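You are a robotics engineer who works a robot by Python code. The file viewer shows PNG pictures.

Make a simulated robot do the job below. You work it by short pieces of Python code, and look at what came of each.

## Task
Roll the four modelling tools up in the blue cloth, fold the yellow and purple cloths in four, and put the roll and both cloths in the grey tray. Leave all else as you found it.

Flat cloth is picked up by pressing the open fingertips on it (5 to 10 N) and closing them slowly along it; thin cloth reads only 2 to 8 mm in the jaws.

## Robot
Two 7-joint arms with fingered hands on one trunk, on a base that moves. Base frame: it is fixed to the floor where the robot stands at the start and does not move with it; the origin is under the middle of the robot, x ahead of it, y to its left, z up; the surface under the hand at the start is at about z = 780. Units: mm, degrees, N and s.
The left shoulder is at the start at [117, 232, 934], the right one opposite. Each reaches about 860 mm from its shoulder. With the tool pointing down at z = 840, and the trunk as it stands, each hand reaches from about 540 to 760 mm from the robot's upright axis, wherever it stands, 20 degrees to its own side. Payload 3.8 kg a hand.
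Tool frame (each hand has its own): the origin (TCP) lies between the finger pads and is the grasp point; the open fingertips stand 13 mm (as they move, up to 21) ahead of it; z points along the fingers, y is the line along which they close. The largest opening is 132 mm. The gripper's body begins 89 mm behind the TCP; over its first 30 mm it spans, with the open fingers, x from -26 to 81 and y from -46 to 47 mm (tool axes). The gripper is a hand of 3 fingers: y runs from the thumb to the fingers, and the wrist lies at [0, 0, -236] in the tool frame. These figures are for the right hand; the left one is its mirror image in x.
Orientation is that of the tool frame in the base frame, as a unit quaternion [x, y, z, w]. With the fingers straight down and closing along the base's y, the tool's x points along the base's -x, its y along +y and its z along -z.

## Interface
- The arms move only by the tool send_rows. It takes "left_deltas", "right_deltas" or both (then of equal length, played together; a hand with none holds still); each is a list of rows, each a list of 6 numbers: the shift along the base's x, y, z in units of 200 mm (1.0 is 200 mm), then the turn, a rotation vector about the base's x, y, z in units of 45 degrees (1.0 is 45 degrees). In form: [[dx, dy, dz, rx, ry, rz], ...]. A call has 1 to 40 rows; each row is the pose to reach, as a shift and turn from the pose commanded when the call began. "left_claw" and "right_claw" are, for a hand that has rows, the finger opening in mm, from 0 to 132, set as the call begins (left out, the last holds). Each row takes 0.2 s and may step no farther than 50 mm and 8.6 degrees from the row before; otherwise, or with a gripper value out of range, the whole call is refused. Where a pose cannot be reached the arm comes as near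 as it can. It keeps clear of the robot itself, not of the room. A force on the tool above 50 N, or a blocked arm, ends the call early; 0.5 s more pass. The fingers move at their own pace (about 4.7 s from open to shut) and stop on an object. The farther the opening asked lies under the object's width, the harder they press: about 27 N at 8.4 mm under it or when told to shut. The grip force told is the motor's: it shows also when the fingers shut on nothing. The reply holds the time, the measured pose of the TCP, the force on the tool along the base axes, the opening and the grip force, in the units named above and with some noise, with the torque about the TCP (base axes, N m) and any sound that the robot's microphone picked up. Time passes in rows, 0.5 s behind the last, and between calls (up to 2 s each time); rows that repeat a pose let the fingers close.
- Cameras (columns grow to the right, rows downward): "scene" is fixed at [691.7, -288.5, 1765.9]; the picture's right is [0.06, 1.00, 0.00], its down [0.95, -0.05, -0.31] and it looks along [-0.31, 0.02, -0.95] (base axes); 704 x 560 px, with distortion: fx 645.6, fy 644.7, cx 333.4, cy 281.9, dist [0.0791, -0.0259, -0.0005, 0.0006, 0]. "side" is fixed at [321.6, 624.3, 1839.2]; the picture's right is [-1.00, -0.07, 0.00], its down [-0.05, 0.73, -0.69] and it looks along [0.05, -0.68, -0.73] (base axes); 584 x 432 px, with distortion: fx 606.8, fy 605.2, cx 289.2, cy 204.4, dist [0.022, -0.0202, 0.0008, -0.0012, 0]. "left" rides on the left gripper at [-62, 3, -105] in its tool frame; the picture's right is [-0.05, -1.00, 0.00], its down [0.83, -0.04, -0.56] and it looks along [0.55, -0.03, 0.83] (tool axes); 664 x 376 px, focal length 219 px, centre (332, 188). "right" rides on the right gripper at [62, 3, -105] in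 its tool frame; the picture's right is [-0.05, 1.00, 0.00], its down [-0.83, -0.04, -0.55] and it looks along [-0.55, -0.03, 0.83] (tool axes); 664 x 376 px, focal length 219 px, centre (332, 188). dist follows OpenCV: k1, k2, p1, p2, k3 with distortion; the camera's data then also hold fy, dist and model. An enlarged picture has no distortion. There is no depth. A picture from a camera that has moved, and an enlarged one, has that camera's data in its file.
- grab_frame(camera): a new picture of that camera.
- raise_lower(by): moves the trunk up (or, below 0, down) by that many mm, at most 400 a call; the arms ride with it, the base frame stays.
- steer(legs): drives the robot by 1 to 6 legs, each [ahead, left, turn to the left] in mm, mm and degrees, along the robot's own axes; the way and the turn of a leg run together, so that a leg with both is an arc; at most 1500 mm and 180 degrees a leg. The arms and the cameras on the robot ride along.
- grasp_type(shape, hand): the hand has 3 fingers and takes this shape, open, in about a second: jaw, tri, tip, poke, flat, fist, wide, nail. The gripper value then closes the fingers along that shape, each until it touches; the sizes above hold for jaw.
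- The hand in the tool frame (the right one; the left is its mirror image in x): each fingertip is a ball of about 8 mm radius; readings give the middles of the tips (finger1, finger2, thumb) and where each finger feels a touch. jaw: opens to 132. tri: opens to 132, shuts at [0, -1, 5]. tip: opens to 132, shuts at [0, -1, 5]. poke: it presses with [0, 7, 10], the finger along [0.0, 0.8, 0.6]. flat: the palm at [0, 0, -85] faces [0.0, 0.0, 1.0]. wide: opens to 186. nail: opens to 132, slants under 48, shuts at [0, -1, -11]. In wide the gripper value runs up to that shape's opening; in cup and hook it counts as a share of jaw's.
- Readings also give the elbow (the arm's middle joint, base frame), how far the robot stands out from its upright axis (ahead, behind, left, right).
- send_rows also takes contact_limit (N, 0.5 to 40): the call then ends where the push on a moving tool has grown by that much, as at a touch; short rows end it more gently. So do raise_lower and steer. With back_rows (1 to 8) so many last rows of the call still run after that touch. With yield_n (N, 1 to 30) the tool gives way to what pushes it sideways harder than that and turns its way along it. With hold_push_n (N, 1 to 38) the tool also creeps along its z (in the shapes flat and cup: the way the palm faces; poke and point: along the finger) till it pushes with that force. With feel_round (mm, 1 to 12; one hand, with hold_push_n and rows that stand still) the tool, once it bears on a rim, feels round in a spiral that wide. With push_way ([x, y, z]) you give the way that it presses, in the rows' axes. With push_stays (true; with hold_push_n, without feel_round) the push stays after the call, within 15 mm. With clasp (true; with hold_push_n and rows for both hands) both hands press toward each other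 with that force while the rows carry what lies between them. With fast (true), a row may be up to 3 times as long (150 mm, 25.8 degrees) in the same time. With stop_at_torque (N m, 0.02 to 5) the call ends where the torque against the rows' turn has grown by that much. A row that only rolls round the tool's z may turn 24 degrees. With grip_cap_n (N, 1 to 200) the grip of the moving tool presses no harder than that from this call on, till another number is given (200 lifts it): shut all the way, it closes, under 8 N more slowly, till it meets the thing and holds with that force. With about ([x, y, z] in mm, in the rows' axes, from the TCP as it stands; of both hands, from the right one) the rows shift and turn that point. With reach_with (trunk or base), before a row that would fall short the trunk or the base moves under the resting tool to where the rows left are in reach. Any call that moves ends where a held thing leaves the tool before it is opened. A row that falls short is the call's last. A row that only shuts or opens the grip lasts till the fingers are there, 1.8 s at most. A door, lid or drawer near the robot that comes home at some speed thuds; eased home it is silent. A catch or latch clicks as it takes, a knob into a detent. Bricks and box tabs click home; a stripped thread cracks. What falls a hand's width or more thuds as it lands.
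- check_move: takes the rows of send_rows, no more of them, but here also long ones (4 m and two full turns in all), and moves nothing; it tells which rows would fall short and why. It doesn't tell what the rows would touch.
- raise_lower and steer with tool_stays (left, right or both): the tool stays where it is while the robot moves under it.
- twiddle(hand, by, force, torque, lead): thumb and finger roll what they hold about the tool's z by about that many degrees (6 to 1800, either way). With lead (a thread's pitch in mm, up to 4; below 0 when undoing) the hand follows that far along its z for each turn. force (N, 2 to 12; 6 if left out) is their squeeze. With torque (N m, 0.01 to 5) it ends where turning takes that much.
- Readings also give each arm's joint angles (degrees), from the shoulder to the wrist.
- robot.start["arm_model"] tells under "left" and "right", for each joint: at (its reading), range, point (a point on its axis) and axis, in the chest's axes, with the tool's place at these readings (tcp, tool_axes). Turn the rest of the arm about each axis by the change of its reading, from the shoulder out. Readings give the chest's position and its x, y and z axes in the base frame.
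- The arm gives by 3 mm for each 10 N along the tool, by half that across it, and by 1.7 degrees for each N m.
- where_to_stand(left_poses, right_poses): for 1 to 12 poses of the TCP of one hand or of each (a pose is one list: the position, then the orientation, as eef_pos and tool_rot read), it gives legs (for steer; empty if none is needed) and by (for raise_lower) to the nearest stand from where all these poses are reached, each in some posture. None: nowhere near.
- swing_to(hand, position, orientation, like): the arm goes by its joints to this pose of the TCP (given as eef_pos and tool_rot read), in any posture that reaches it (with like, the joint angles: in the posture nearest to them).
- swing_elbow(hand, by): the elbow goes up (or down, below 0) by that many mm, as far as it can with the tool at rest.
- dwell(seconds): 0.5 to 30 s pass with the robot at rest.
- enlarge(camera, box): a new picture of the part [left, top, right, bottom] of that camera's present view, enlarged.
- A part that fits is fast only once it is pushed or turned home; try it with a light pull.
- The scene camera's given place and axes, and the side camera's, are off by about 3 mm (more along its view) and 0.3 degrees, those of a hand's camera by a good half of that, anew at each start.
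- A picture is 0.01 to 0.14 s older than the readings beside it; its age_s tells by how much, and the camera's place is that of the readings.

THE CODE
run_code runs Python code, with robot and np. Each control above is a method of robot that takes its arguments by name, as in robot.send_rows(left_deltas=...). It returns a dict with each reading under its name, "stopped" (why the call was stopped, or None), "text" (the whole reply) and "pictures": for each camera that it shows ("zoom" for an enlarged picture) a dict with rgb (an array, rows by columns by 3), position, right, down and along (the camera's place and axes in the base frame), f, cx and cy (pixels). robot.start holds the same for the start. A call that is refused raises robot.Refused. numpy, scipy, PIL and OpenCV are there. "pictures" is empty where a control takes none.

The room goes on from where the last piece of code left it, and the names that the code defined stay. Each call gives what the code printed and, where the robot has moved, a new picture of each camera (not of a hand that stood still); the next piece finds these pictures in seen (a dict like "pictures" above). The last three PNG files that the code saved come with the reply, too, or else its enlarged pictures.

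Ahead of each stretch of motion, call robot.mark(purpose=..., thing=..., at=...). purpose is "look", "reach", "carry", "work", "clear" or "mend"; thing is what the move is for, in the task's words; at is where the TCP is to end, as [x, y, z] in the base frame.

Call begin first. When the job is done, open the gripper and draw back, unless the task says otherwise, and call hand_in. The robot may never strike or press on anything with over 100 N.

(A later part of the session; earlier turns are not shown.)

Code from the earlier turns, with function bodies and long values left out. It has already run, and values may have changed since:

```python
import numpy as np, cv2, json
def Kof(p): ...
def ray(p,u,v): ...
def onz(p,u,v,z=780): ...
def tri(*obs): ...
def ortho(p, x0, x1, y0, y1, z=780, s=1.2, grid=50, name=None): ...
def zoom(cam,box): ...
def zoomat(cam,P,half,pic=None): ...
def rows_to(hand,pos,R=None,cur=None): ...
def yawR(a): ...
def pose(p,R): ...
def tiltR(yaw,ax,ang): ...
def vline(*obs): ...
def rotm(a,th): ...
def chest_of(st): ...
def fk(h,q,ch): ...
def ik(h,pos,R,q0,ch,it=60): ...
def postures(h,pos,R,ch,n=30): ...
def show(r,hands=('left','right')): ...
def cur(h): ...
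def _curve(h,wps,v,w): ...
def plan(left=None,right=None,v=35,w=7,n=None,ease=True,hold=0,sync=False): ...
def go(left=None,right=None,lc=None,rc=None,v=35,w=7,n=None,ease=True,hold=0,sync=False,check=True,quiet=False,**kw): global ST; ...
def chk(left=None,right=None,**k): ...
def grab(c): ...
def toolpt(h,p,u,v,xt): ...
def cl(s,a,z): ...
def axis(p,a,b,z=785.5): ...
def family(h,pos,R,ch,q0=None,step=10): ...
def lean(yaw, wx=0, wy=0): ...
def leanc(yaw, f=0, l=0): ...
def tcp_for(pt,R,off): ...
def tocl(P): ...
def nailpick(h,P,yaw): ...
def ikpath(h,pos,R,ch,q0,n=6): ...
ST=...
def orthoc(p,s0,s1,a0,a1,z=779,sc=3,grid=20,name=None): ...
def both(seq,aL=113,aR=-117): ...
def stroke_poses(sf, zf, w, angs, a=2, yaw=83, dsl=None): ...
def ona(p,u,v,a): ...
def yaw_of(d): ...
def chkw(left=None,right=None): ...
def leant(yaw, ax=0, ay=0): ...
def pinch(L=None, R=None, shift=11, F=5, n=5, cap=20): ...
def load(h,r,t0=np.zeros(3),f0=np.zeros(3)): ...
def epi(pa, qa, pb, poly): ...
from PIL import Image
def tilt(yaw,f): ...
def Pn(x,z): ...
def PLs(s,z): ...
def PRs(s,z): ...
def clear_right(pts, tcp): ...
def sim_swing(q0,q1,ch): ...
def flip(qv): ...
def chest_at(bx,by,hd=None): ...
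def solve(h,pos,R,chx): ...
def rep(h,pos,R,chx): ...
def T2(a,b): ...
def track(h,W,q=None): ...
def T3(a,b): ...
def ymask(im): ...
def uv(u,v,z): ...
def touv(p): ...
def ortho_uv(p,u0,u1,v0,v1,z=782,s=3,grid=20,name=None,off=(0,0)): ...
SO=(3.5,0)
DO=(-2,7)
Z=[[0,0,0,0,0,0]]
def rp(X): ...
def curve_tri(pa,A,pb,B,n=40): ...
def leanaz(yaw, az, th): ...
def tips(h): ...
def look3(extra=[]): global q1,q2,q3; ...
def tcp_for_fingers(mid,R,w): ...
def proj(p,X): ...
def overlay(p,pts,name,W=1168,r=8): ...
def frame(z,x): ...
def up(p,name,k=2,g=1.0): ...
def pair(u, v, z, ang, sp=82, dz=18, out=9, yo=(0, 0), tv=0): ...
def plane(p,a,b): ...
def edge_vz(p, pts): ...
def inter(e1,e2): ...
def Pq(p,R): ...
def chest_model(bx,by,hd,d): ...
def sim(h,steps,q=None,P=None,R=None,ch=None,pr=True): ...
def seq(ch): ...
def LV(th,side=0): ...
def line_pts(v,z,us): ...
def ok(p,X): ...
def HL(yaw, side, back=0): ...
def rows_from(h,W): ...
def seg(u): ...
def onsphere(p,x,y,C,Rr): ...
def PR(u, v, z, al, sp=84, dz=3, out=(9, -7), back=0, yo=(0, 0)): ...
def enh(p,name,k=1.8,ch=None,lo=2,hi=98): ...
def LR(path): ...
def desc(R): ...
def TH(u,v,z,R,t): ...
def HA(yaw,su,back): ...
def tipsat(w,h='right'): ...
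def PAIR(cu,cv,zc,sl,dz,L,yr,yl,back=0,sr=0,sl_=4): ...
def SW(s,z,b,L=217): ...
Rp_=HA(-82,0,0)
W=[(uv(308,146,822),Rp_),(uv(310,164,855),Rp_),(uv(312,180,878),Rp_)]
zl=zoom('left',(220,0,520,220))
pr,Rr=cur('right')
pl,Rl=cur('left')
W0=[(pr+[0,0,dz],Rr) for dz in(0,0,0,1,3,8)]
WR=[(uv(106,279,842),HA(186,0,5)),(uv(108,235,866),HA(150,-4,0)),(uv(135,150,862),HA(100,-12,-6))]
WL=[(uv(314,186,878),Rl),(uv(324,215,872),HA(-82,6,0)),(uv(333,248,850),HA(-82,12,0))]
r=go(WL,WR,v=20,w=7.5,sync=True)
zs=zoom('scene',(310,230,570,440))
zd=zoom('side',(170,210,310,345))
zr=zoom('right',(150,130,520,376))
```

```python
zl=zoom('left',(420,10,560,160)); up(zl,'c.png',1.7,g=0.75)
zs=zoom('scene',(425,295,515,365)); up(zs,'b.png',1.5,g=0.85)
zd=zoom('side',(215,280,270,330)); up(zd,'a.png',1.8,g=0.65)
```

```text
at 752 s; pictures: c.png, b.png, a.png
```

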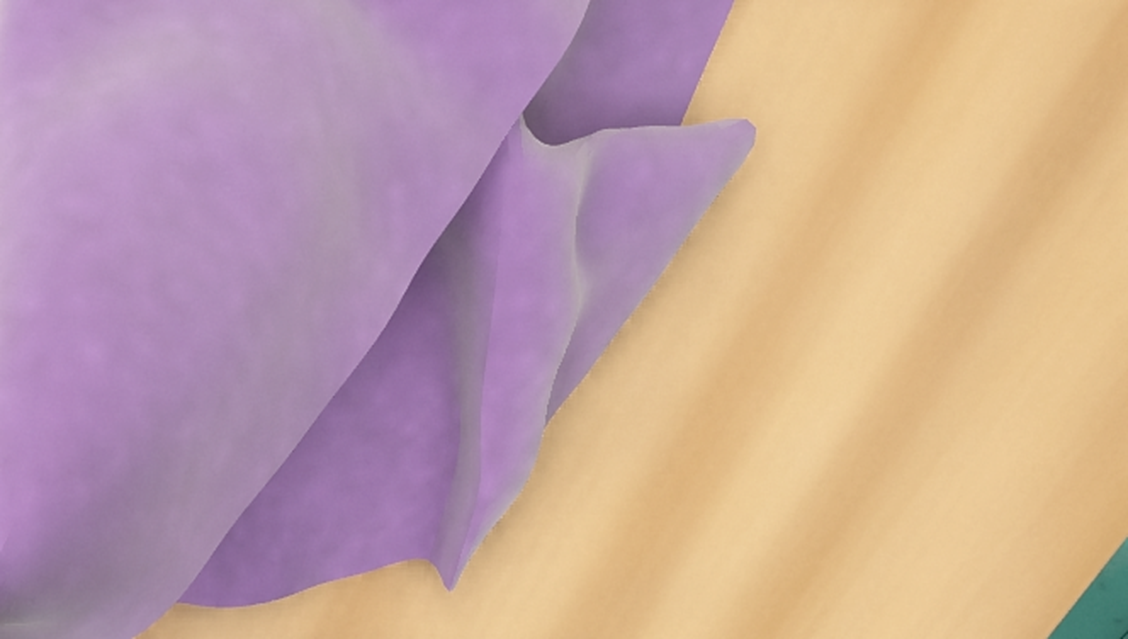

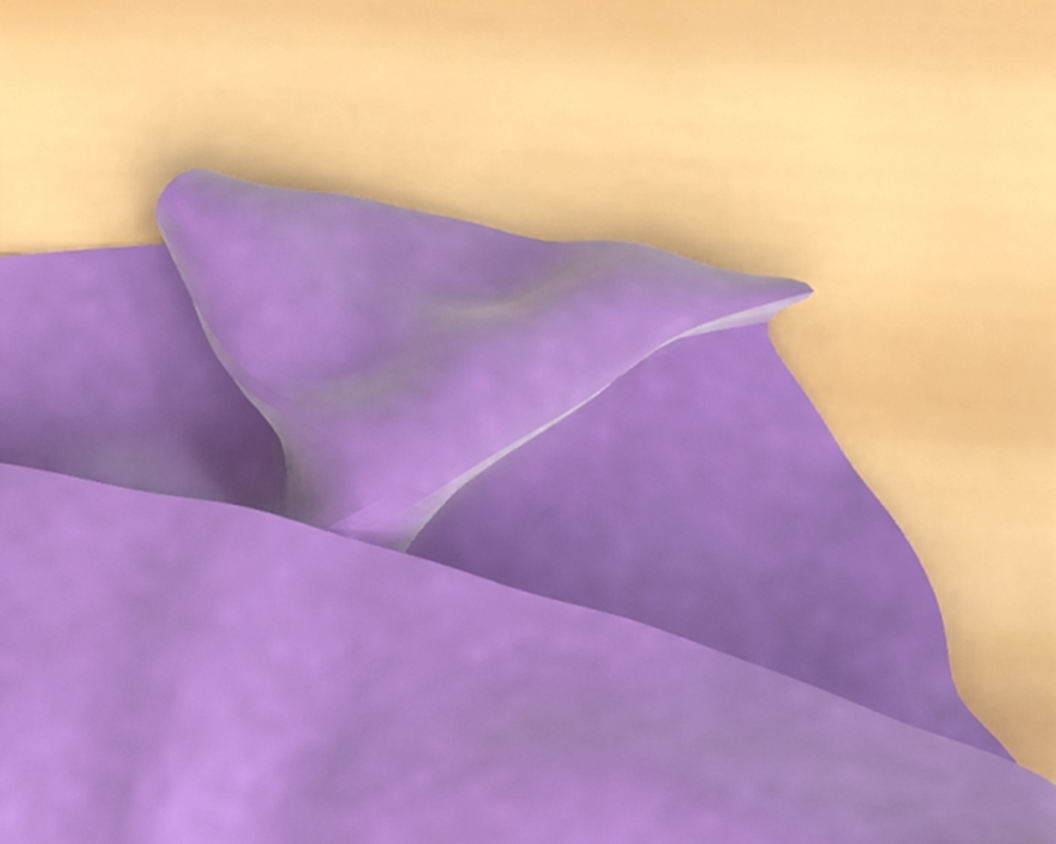

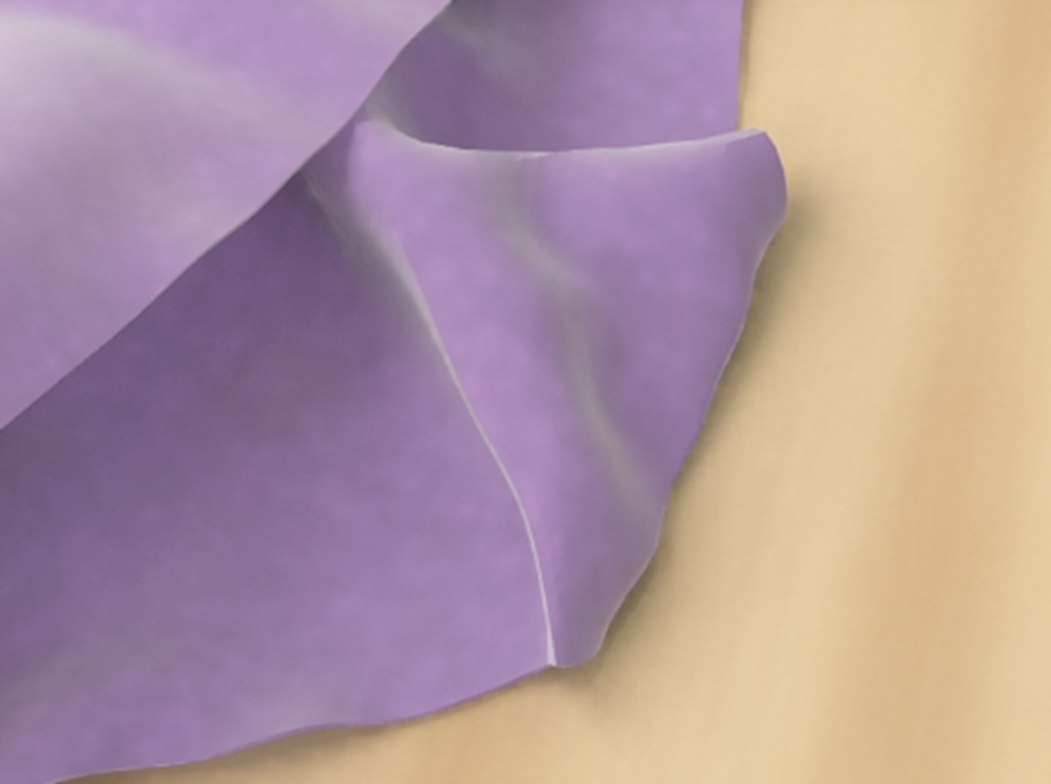

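```python
ortho_uv(zoom('side',(190,280,280,345)),230,370,110,260,z=782,s=5,grid=10,name='c.png',off=DO)
Rp_=HA(-80,0,0)
WL=[(uv(324,215,877),HA(-82,7,0)),(uv(315,180,884),HA(-82,3,0)),(uv(303,140,868),Rp_),(uv(291,108,835),Rp_),(uv(287,98,808),Rp_)]
WR=[(uv(128,172,868),HA(115,-9,-4)),(uv(120,205,870),HA(138,-6,-2)),(uv(112,245,866),HA(162,-3,0)),(uv(108,272,858),HA(180,0,0)),(uv(108,279,848),HA(184,0,0))]
track('left',WL); track('right',WR); chkw(WL,WR)
```

```text
l [532.  -9. 877.] err 0.0 [122, 57, -66, 109, -78, 92, -79] elb [ 520.  314. 1062.] 
l [496. -14. 884.] err 0.0 [126, 54, -67, 113, -76, 94, -72] elb [ 522.  293. 1074.] 
l [455. -21. 868.] err 0.0 [127, 49, -69, 118, -76, 94, -61] elb [ 525.  269. 1075.] 
l [422. -29. 835.] err 0.0 [125, 46, -71, 123, -79, 91, -54] elb [ 528.  251. 1061.] 
l [412. -31. 808.] err 0.1 [123, 44, -74, 125, -83, 89, -51] elb [ 531.  243. 1046.] 
r [ 465. -198.  868.] err 0.1 [118, 76, -66, 118, -69, 88, 35] elb [ 305. -479. 1067.] clr 118
r [ 497. -210.  870.] err 0.0 [118, 73, -66, 113, -73, 92, 10] elb [ 320. -469. 1063.] clr 131
r [ 536. -223.  866.] err 0.0 [118, 69, -66, 105, -78, 95, -18] elb [ 337. -456. 1057.] clr 145
r [ 562. -230.  858.] err 0.1 [118, 65, -67, 99, -82, 98, -39] elb [ 354. -440. 1051.] clr 159
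r [ 569. -231.  848.] err 0.0 [117, 64, -68, 97, -83, 97, -44] elb [ 357. -438. 1046.] clr 161
every row is in reach
at 752 s; pictures: scene, side, c.png
```

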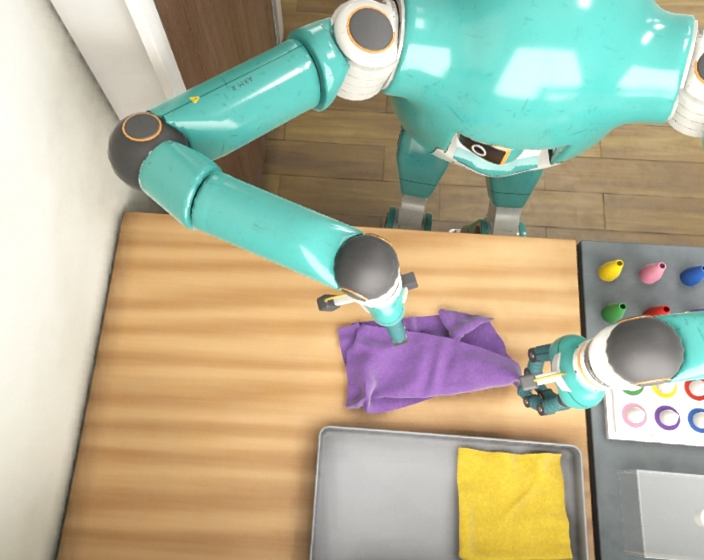

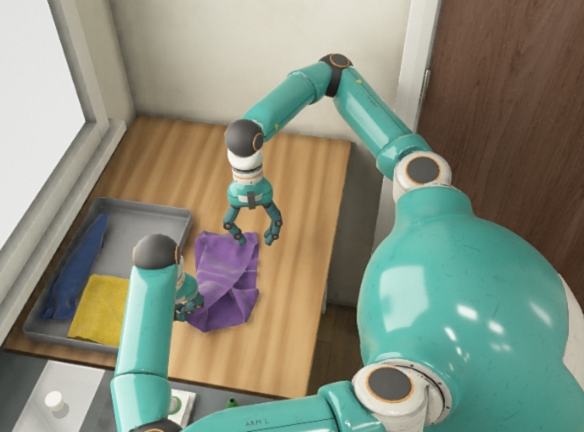

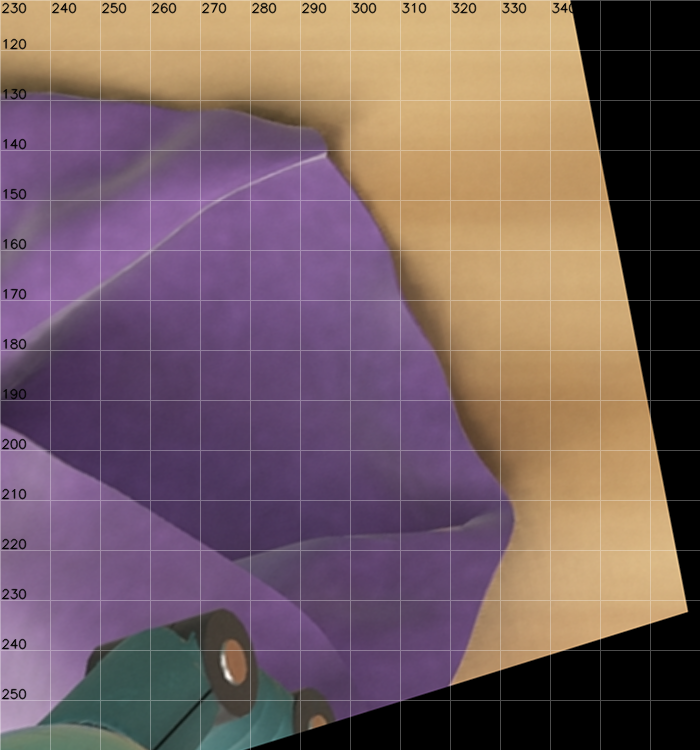

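```python
Rp_=HA(-77,0,0)
WL=[(uv(328,222,876),HA(-82,7,0)),(uv(322,194,884),HA(-81,3,0)),(uv(306,153,868),HA(-79,0,0)),(uv(293,121,835),Rp_),(uv(289,111,809),Rp_)]
robot.mark(purpose='mend',thing='purple cloth',at=WL[-1][0].tolist())
r=go(WL,WR,v=16,w=7.5,sync=True); print(ST['left_fingertips'])
zs=zoom('scene',(310,230,570,440)); ortho_uv(zs,20,370,40,330,z=783,s=3,grid=20,name='b.png',off=SO)
zd=zoom('side',(170,210,310,345)); up(zd,'a.png',1.8,g=0.7)
l=grab('left'); ortho_uv(l,200,370,60,260,z=782,s=4,grid=20,name='c.png')
```

```text
t 755.6 stopped None
left pos [425.1, -30.5, 808.4] z [-0.   -0.01 -1.  ] y [ 0.97  0.23 -0.  ] w 0.0 gf 20.1 F [-0.4, 0.0, -0.4] elb [529.9, 251.1, 1045.9] q [123, 45, -74, 123, -83, 89, -50]
right pos [569.2, -231.5, 848.2] z [-0.   -0.01 -1.  ] y [ 0.07 -1.    0.01] w 36.7 gf 0.1 F [-0.4, 0.3, -0.6] elb [356.9, -437.0, 1049.1] q [118, 64, -69, 97, -83, 96, -44]
  >> ["left joints allow a turn about the tool's z of: [120.0, -220.0]", "right joints allow a turn about the tool's z of: [220.0, -120.0]", 'stops so far: 2']
[[-11.5, 6.1, 7.5], [12.1, -0.7, 3.9], [-0.3, -3.1, 4.2]]
at 756 s; pictures: scene, right, left, side, b.png, a.png, c.png
```

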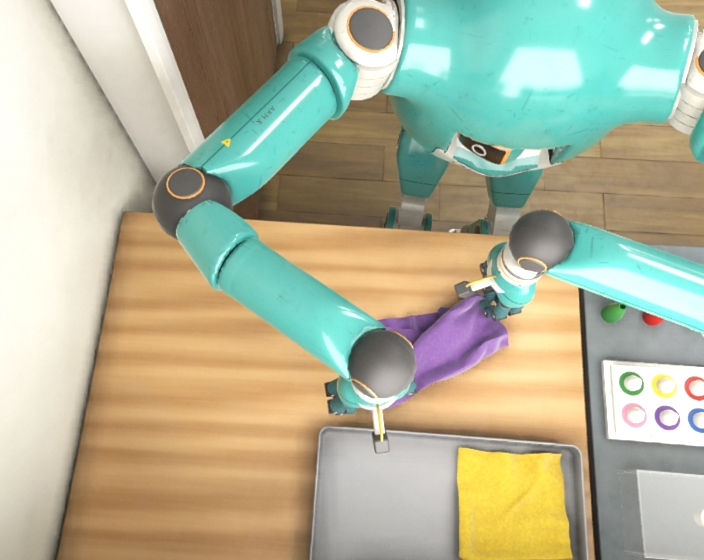

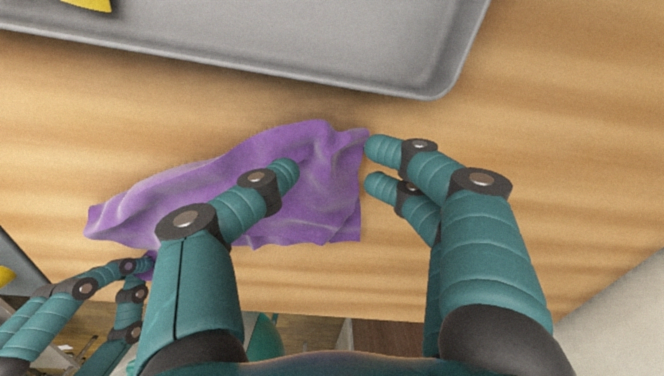

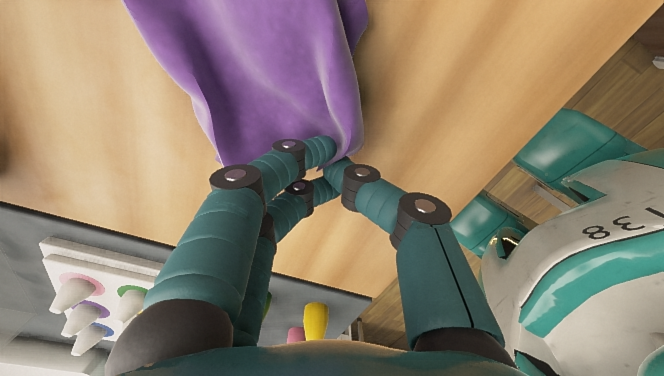

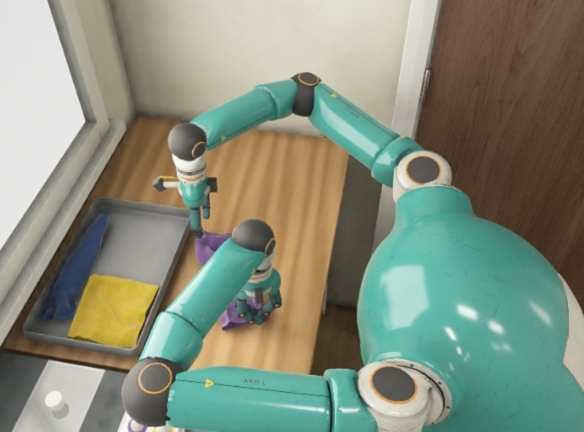

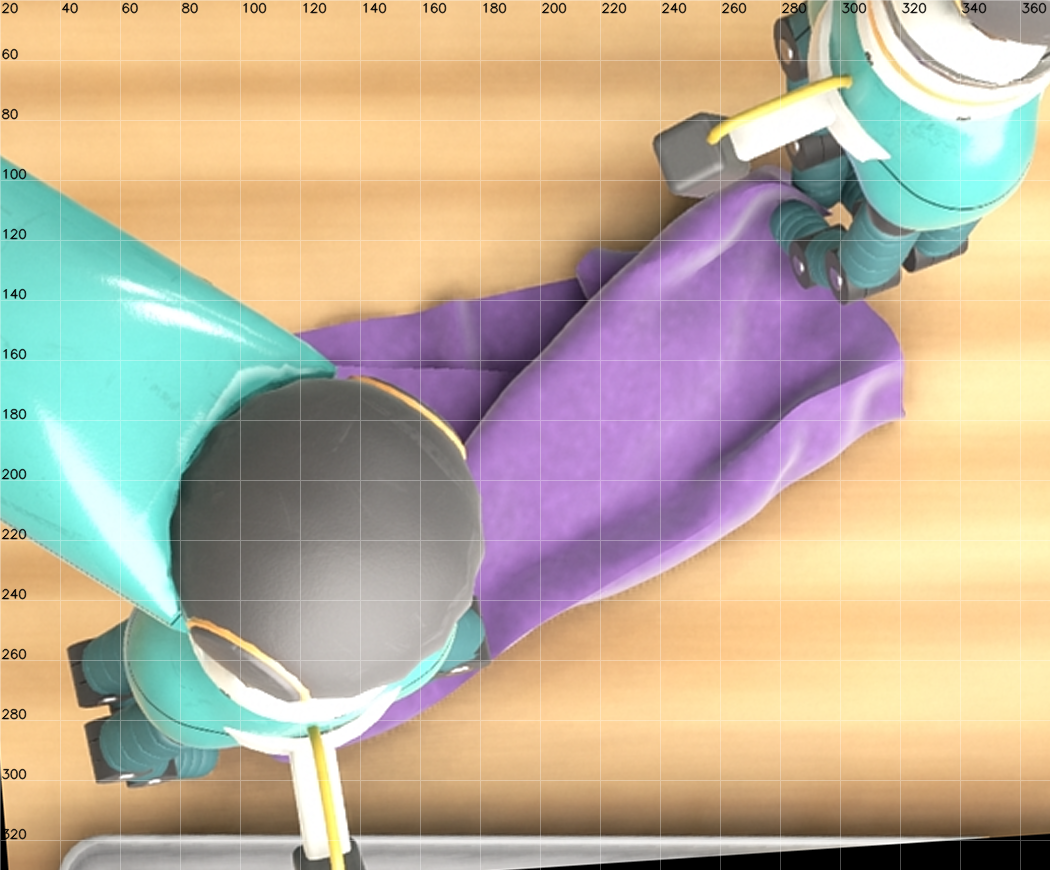

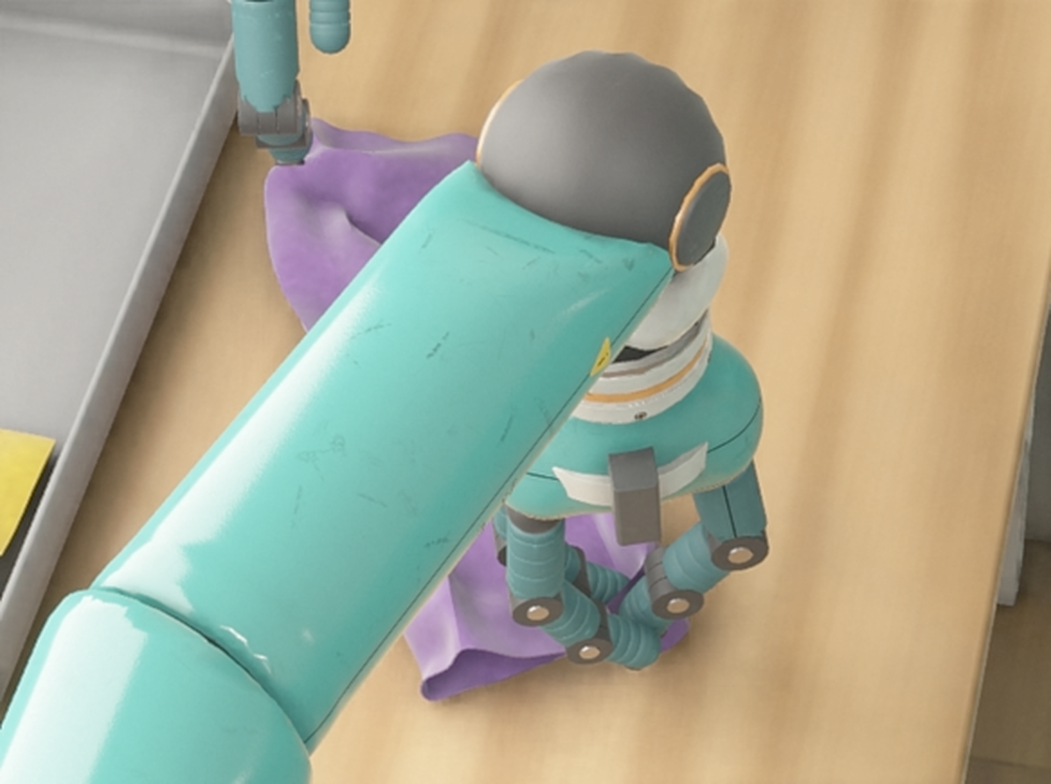

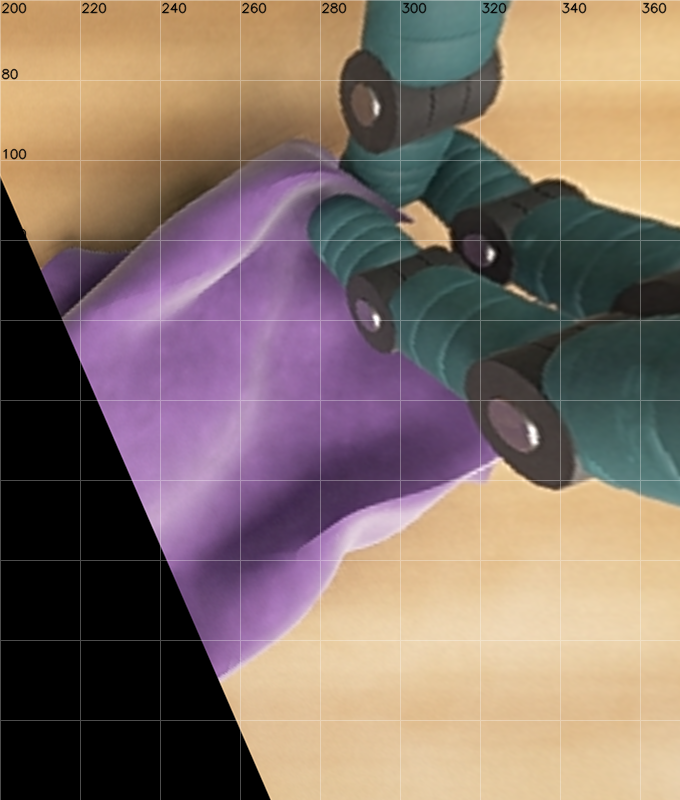

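```python
pl,Rl=cur('left')
W0=[(pl+[0,0,dz],Rl) for dz in(0,0,0,2,6,16,30)]
robot.mark(purpose='clear',thing='purple cloth',at=W0[-1][0].tolist())
r=robot.send_rows(left_deltas=rows_from('left',W0),left_claw=38); ST.update(r); show(r,['left'])
Rq=HA(25,0,0)
W=[(uv(289,118,852),HA(-66,0,0)),(uv(288,155,858),HA(-20,0,0)),(uv(287,188,842),Rq)]
track('left',W)
robot.mark(purpose='reach',thing='purple cloth',at=W[-1][0].tolist())
r=go(W,None,v=20,w=7.8)
l=grab('left'); r_=grab('right')
a=ortho_uv(l,200,370,80,280,z=783,s=4,grid=20); b=ortho_uv(r_,30,200,130,330,z=783,s=4,grid=20)
Image.fromarray(np.hstack([b,a])).save('c.png')
zs=zoom('scene',(310,230,570,440)); ortho_uv(zs,20,370,40,330,z=783,s=3,grid=20,name='b.png',off=SO)
zr=zoom('right',(230,90,430,230)); up(zr,'a.png',1.7,g=0.75)
```

```text
t 758.1 stopped None
left pos [425.4, -30.6, 838.7] z [-0.   -0.01 -1.  ] y [ 0.97  0.23 -0.  ] w 38.9 gf 0.1 F [-0.3, 0.0, -0.7] elb [528.1, 252.0, 1063.1] q [125, 46, -71, 122, -79, 91, -51]
l [432. -32. 852.] err 0.0 [127, 46, -71, 121, -77, 92, -42] elb [ 526.  251. 1073.] 
l [468. -37. 858.] err 0.0 [130, 48, -75, 114, -76, 90, -4] elb [ 523.  256. 1086.] 
l [501. -42. 842.] err 0.0 [130, 48, -79, 108, -77, 87, 35] elb [ 523.  256. 1087.] 
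t 761.6 stopped None
left pos [500.6, -43.3, 841.8] z [ 0.  0. -1.] y [-0.42  0.91  0.  ] w 38.9 gf 0.0 F [-0.5, -0.2, -0.6] elb [521.9, 254.0, 1091.1] q [132, 48, -81, 108, -77, 86, 34]
  >> ["left joints allow a turn about the tool's z of: [200.0, -140.0]", 'stops so far: 2']
at 762 s; pictures: scene, left, side, c.png, b.png, a.png
```

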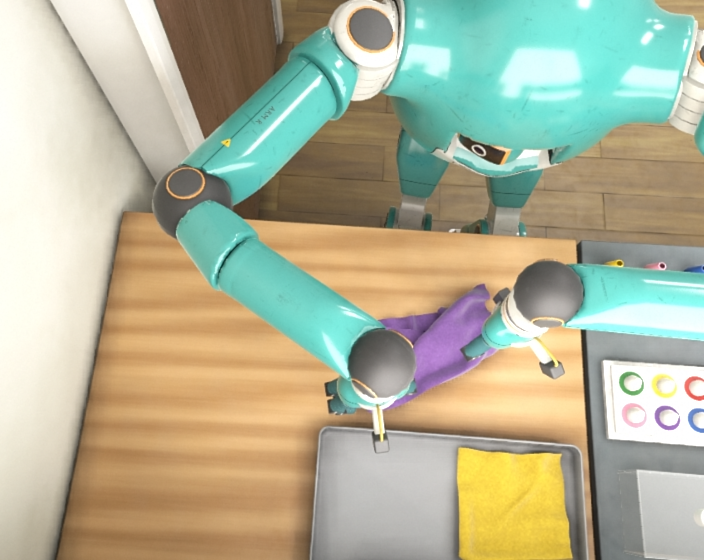

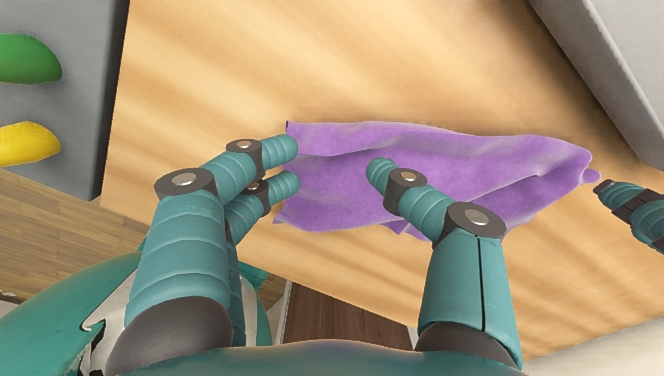

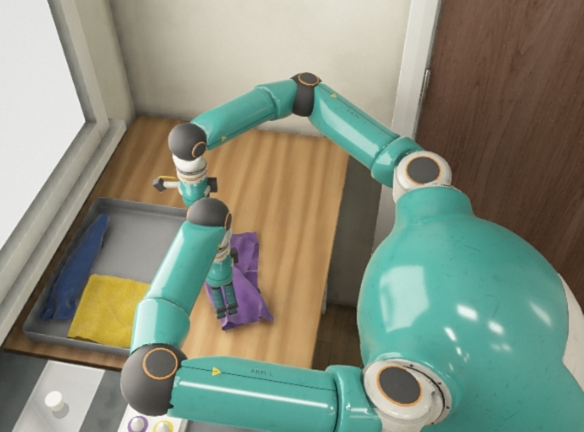

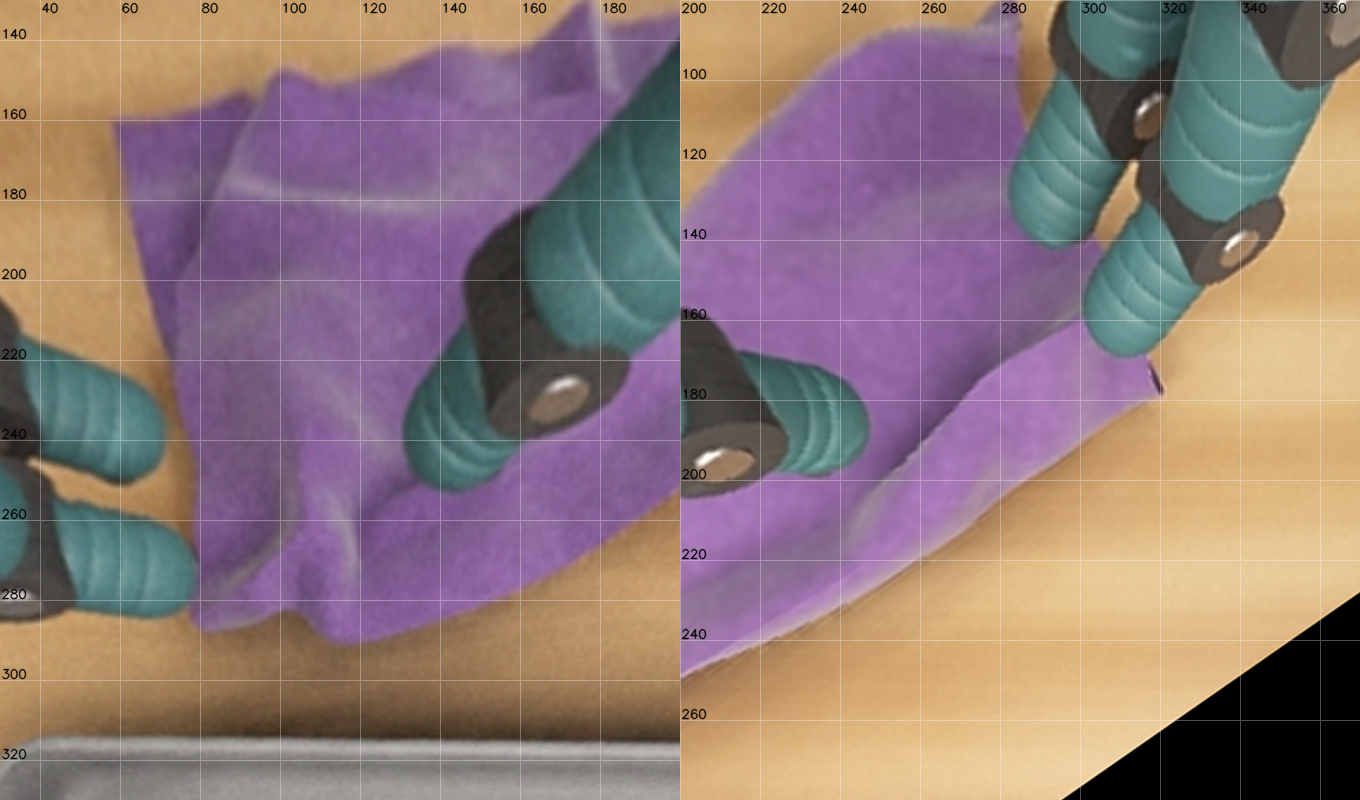

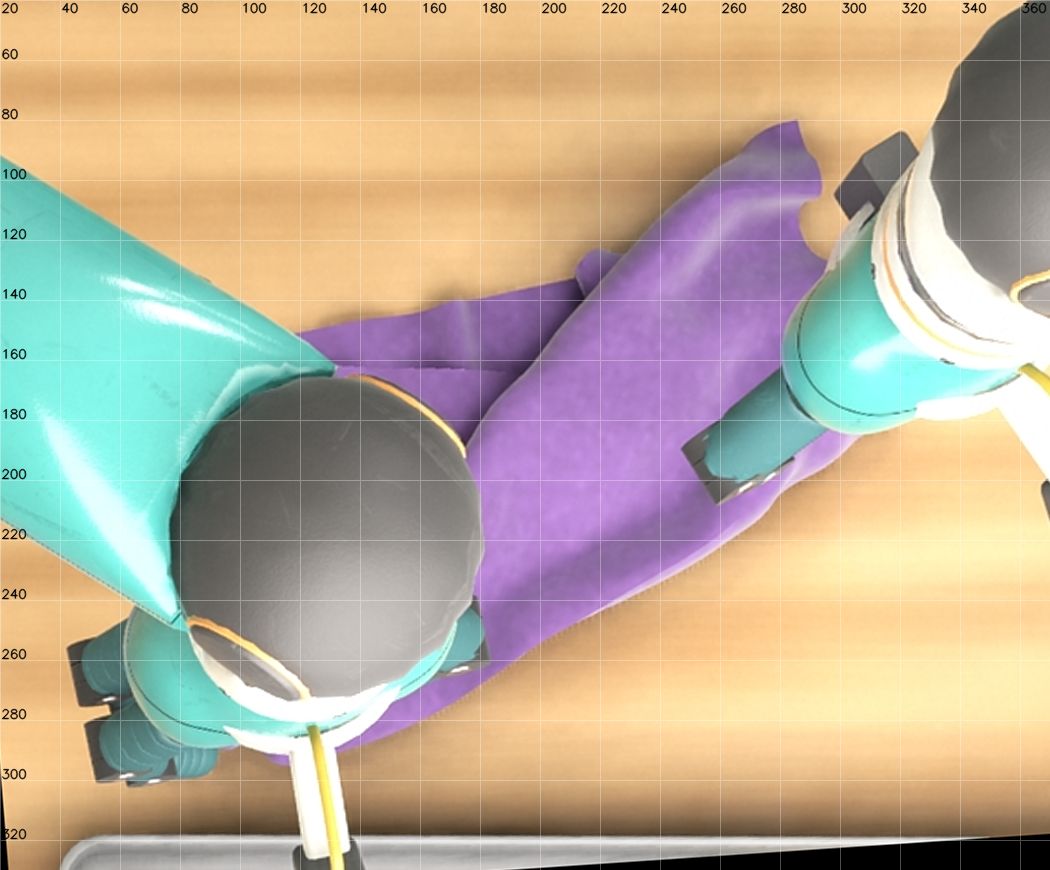

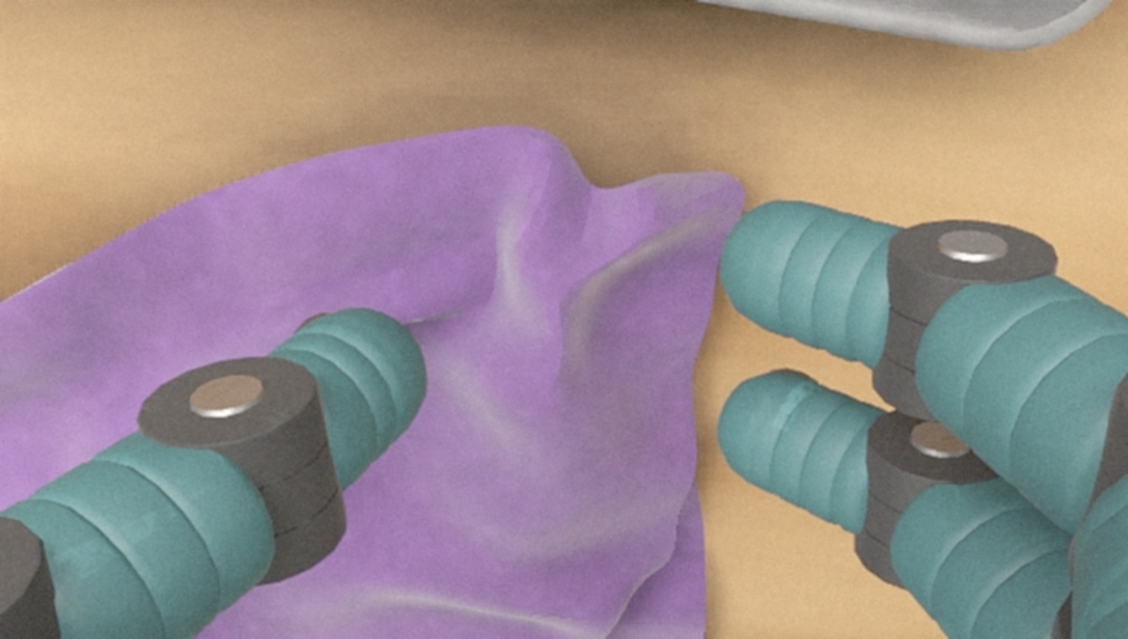

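```python
Rq=HA(28,0,0); Rq2=HA(182,0,0)
WL=[(uv(288,190,820),Rq),(uv(288,190,799),Rq)]; WR=[(uv(110,282,822),Rq2),(uv(110,282,800),Rq2)]
robot.mark(purpose='reach',thing='purple cloth',at=WL[-1][0].tolist())
r=go(WL,WR,v=14,sync=True)
for h in('left','right'): print([ (touv(t).round(0).tolist(),round(t[2])) for t in tips(h)])
zl=zoom('left',(220,80,460,240)); up(zl,'c.png',1.6,g=0.75)
zr=zoom('right',(220,80,460,240)); up(zr,'a.png',1.6,g=0.75)
```

```text
t 763.0 stopped None
left pos [502.7, -41.0, 798.6] z [ 0.   -0.01 -1.  ] y [-0.47  0.88 -0.01] w 38.9 gf 0.1 F [-0.4, -0.1, -0.4] elb [527.0, 256.0, 1067.1] q [127, 47, -83, 110, -82, 83, 38]
right pos [572.2, -229.7, 800.0] z [-0.  0. -1.] y [ 0.04 -1.   -0.  ] w 36.7 gf 0.1 F [-0.4, 0.4, -0.3] elb [358.0, -439.2, 1025.2] q [113, 63, -70, 98, -87, 92, -42]
  >> ["left joints allow a turn about the tool's z of: [210.0, -160.0]", "right joints allow a turn about the tool's z of: [210.0, -130.0]", 'stops so far: 2']
[([318.0, 184.0], 794), ([304.0, 164.0], 794), ([265.0, 206.0], 795)]
[([85.0, 298.0], 795), ([82.0, 273.0], 795), ([137.0, 277.0], 796)]
at 763 s; pictures: scene, right, left, side, c.png, a.png
```

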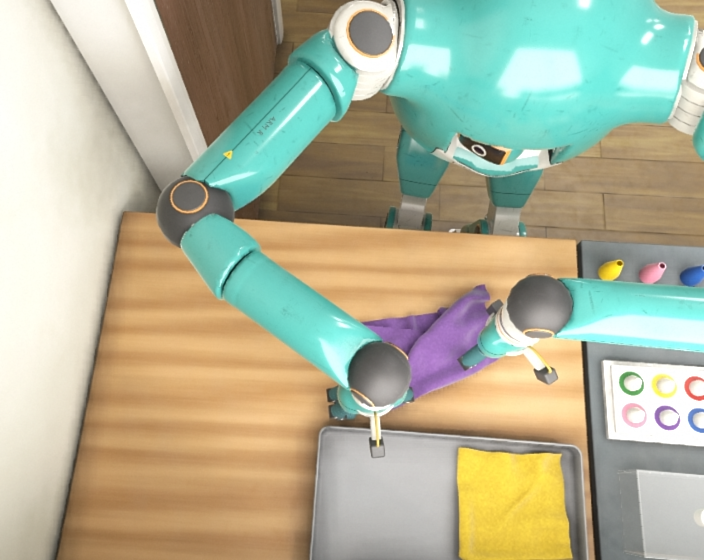

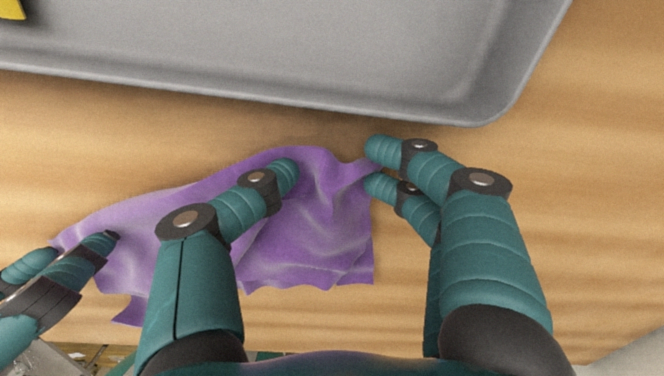

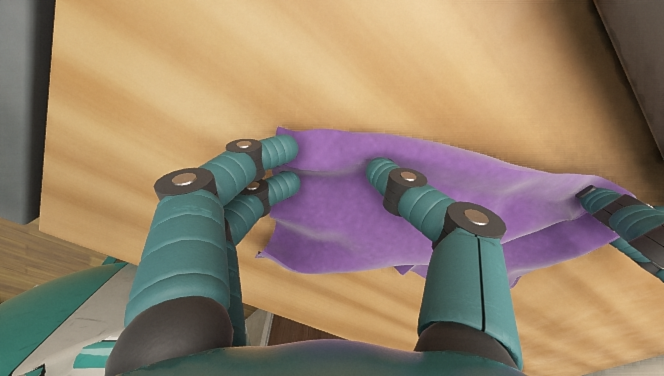

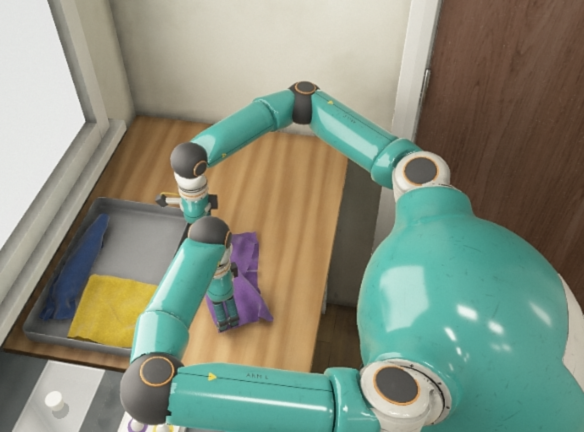

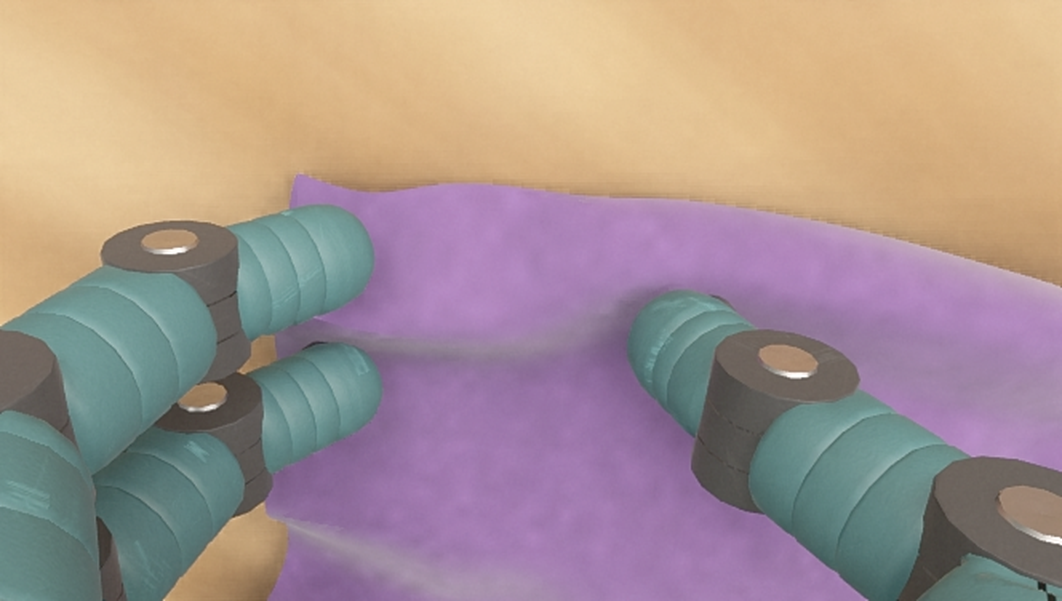

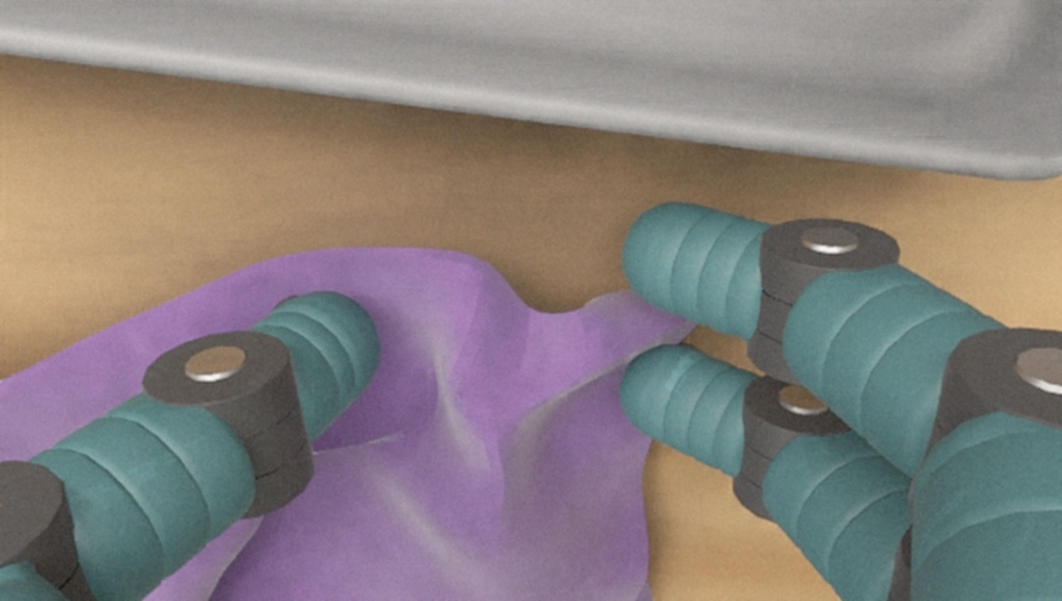

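```python
l=grab('left'); r_=grab('right')
a=ortho_uv(l,220,370,100,260,z=783,s=4.5,grid=10); b=ortho_uv(r_,40,190,170,330,z=783,s=4.5,grid=10)
Image.fromarray(np.hstack([b,a])).save('c.png')
zd=zoom('side',(200,290,280,345)); up(zd,'a.png',1.8,g=0.65)
```

```text
at 763 s; pictures: c.png, a.png
```

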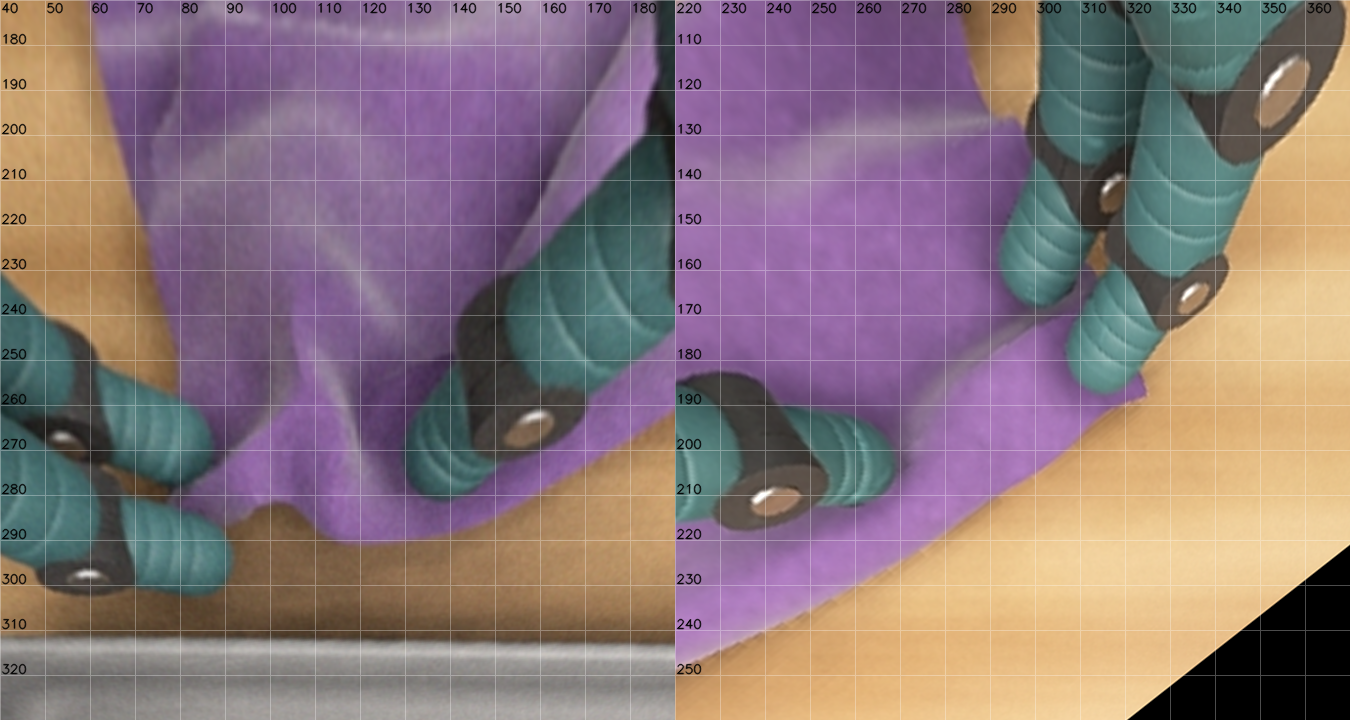

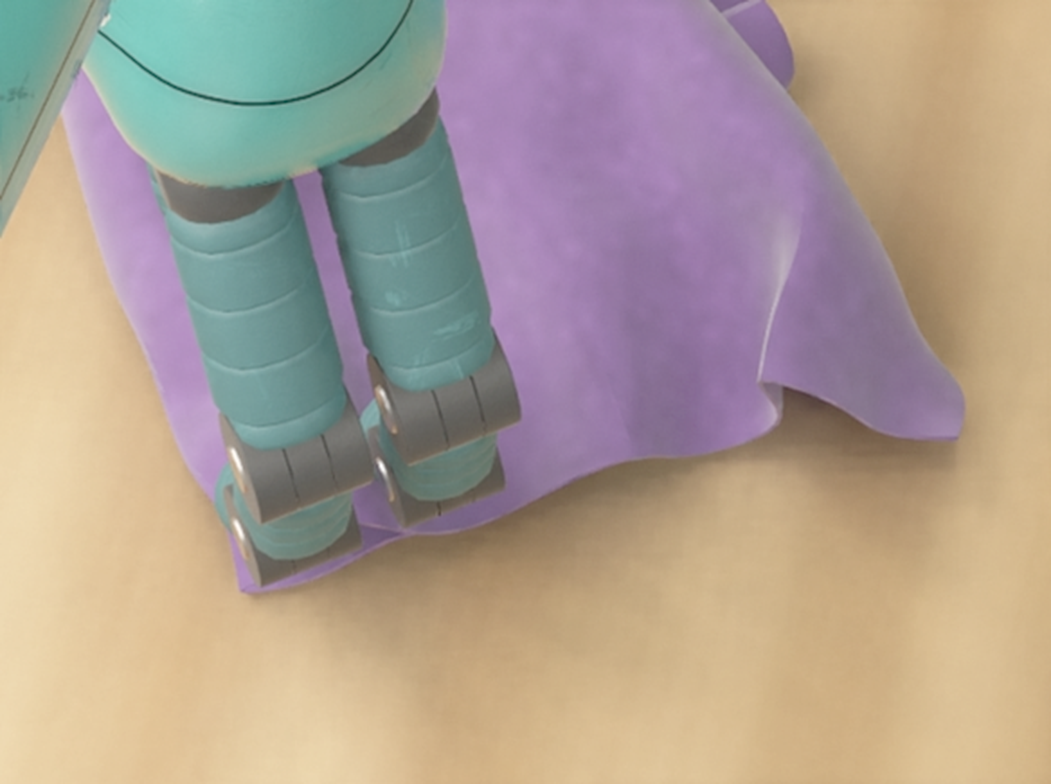

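```python
WL=[(uv(288,193,798),Rq),(uv(288,195,796),Rq)]+[(uv(288,195,794),Rq)]*3
WR=[(uv(112,281,799),Rq2),(uv(113,281,797),Rq2)]+[(uv(113,281,795),Rq2)]*3
robot.mark(purpose='reach',thing='purple cloth',at=WL[-1][0].tolist())
r=robot.send_rows(left_deltas=rows_from('left',WL),right_deltas=rows_from('right',WR),hold_push_n=6); ST.update(r); show(r)
r=robot.send_rows(left_deltas=Z*10,right_deltas=Z*10,left_claw=0,right_claw=0,hold_push_n=6,grip_cap_n=20); ST.update(r); show(r)
print(ST['left_fingertips'],ST['right_fingertips'])
zl=zoom('left',(220,80,460,240)); up(zl,'c.png',1.6,g=0.75)
zr=zoom('right',(220,80,460,240)); up(zr,'a.png',1.6,g=0.75)
```

```text
t 764.6 stopped None
left pos [507.6, -42.8, 792.8] z [-0.  0. -1.] y [-0.47  0.88  0.  ] w 39.2 gf 0.0 F [-1.7, 0.2, 7.1] elb [527.8, 253.1, 1063.0] q [127, 46, -84, 108, -82, 83, 37]
right pos [571.5, -225.9, 794.3] z [ 0.01  0.01 -1.  ] y [ 0.04 -1.   -0.01] w 35.6 gf 0.1 F [-1.8, -0.2, 8.1] elb [359.1, -438.1, 1021.1] q [112, 62, -70, 98, -87, 91, -42]
t 769.6 stopped None
left pos [508.4, -43.9, 791.5] z [ 0.   -0.01 -1.  ] y [-0.47  0.88 -0.01] w 2.9 gf 20.6 F [1.2, -3.8, 4.5] elb [528.1, 254.0, 1062.0] q [126, 47, -83, 108, -83, 82, 38]
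right pos [571.7, -224.7, 794.0] z [ 0.    0.01 -1.  ] y [ 0.04 -1.   -0.01] w 3.2 gf 20.2 F [-3.2, 3.5, 7.7] elb [359.1, -438.1, 1021.1] q [112, 62, -70, 98, -87, 91, -42]
[[-12.3, -3.1, 4.0], [12.0, -2.4, 2.8], [-0.1, -16.1, 2.9]] [[12.3, -0.9, 4.1], [-11.7, 0.8, 3.6], [-0.4, -15.1, 2.3]]
at 770 s; pictures: scene, right, left, side, c.png, a.png
```

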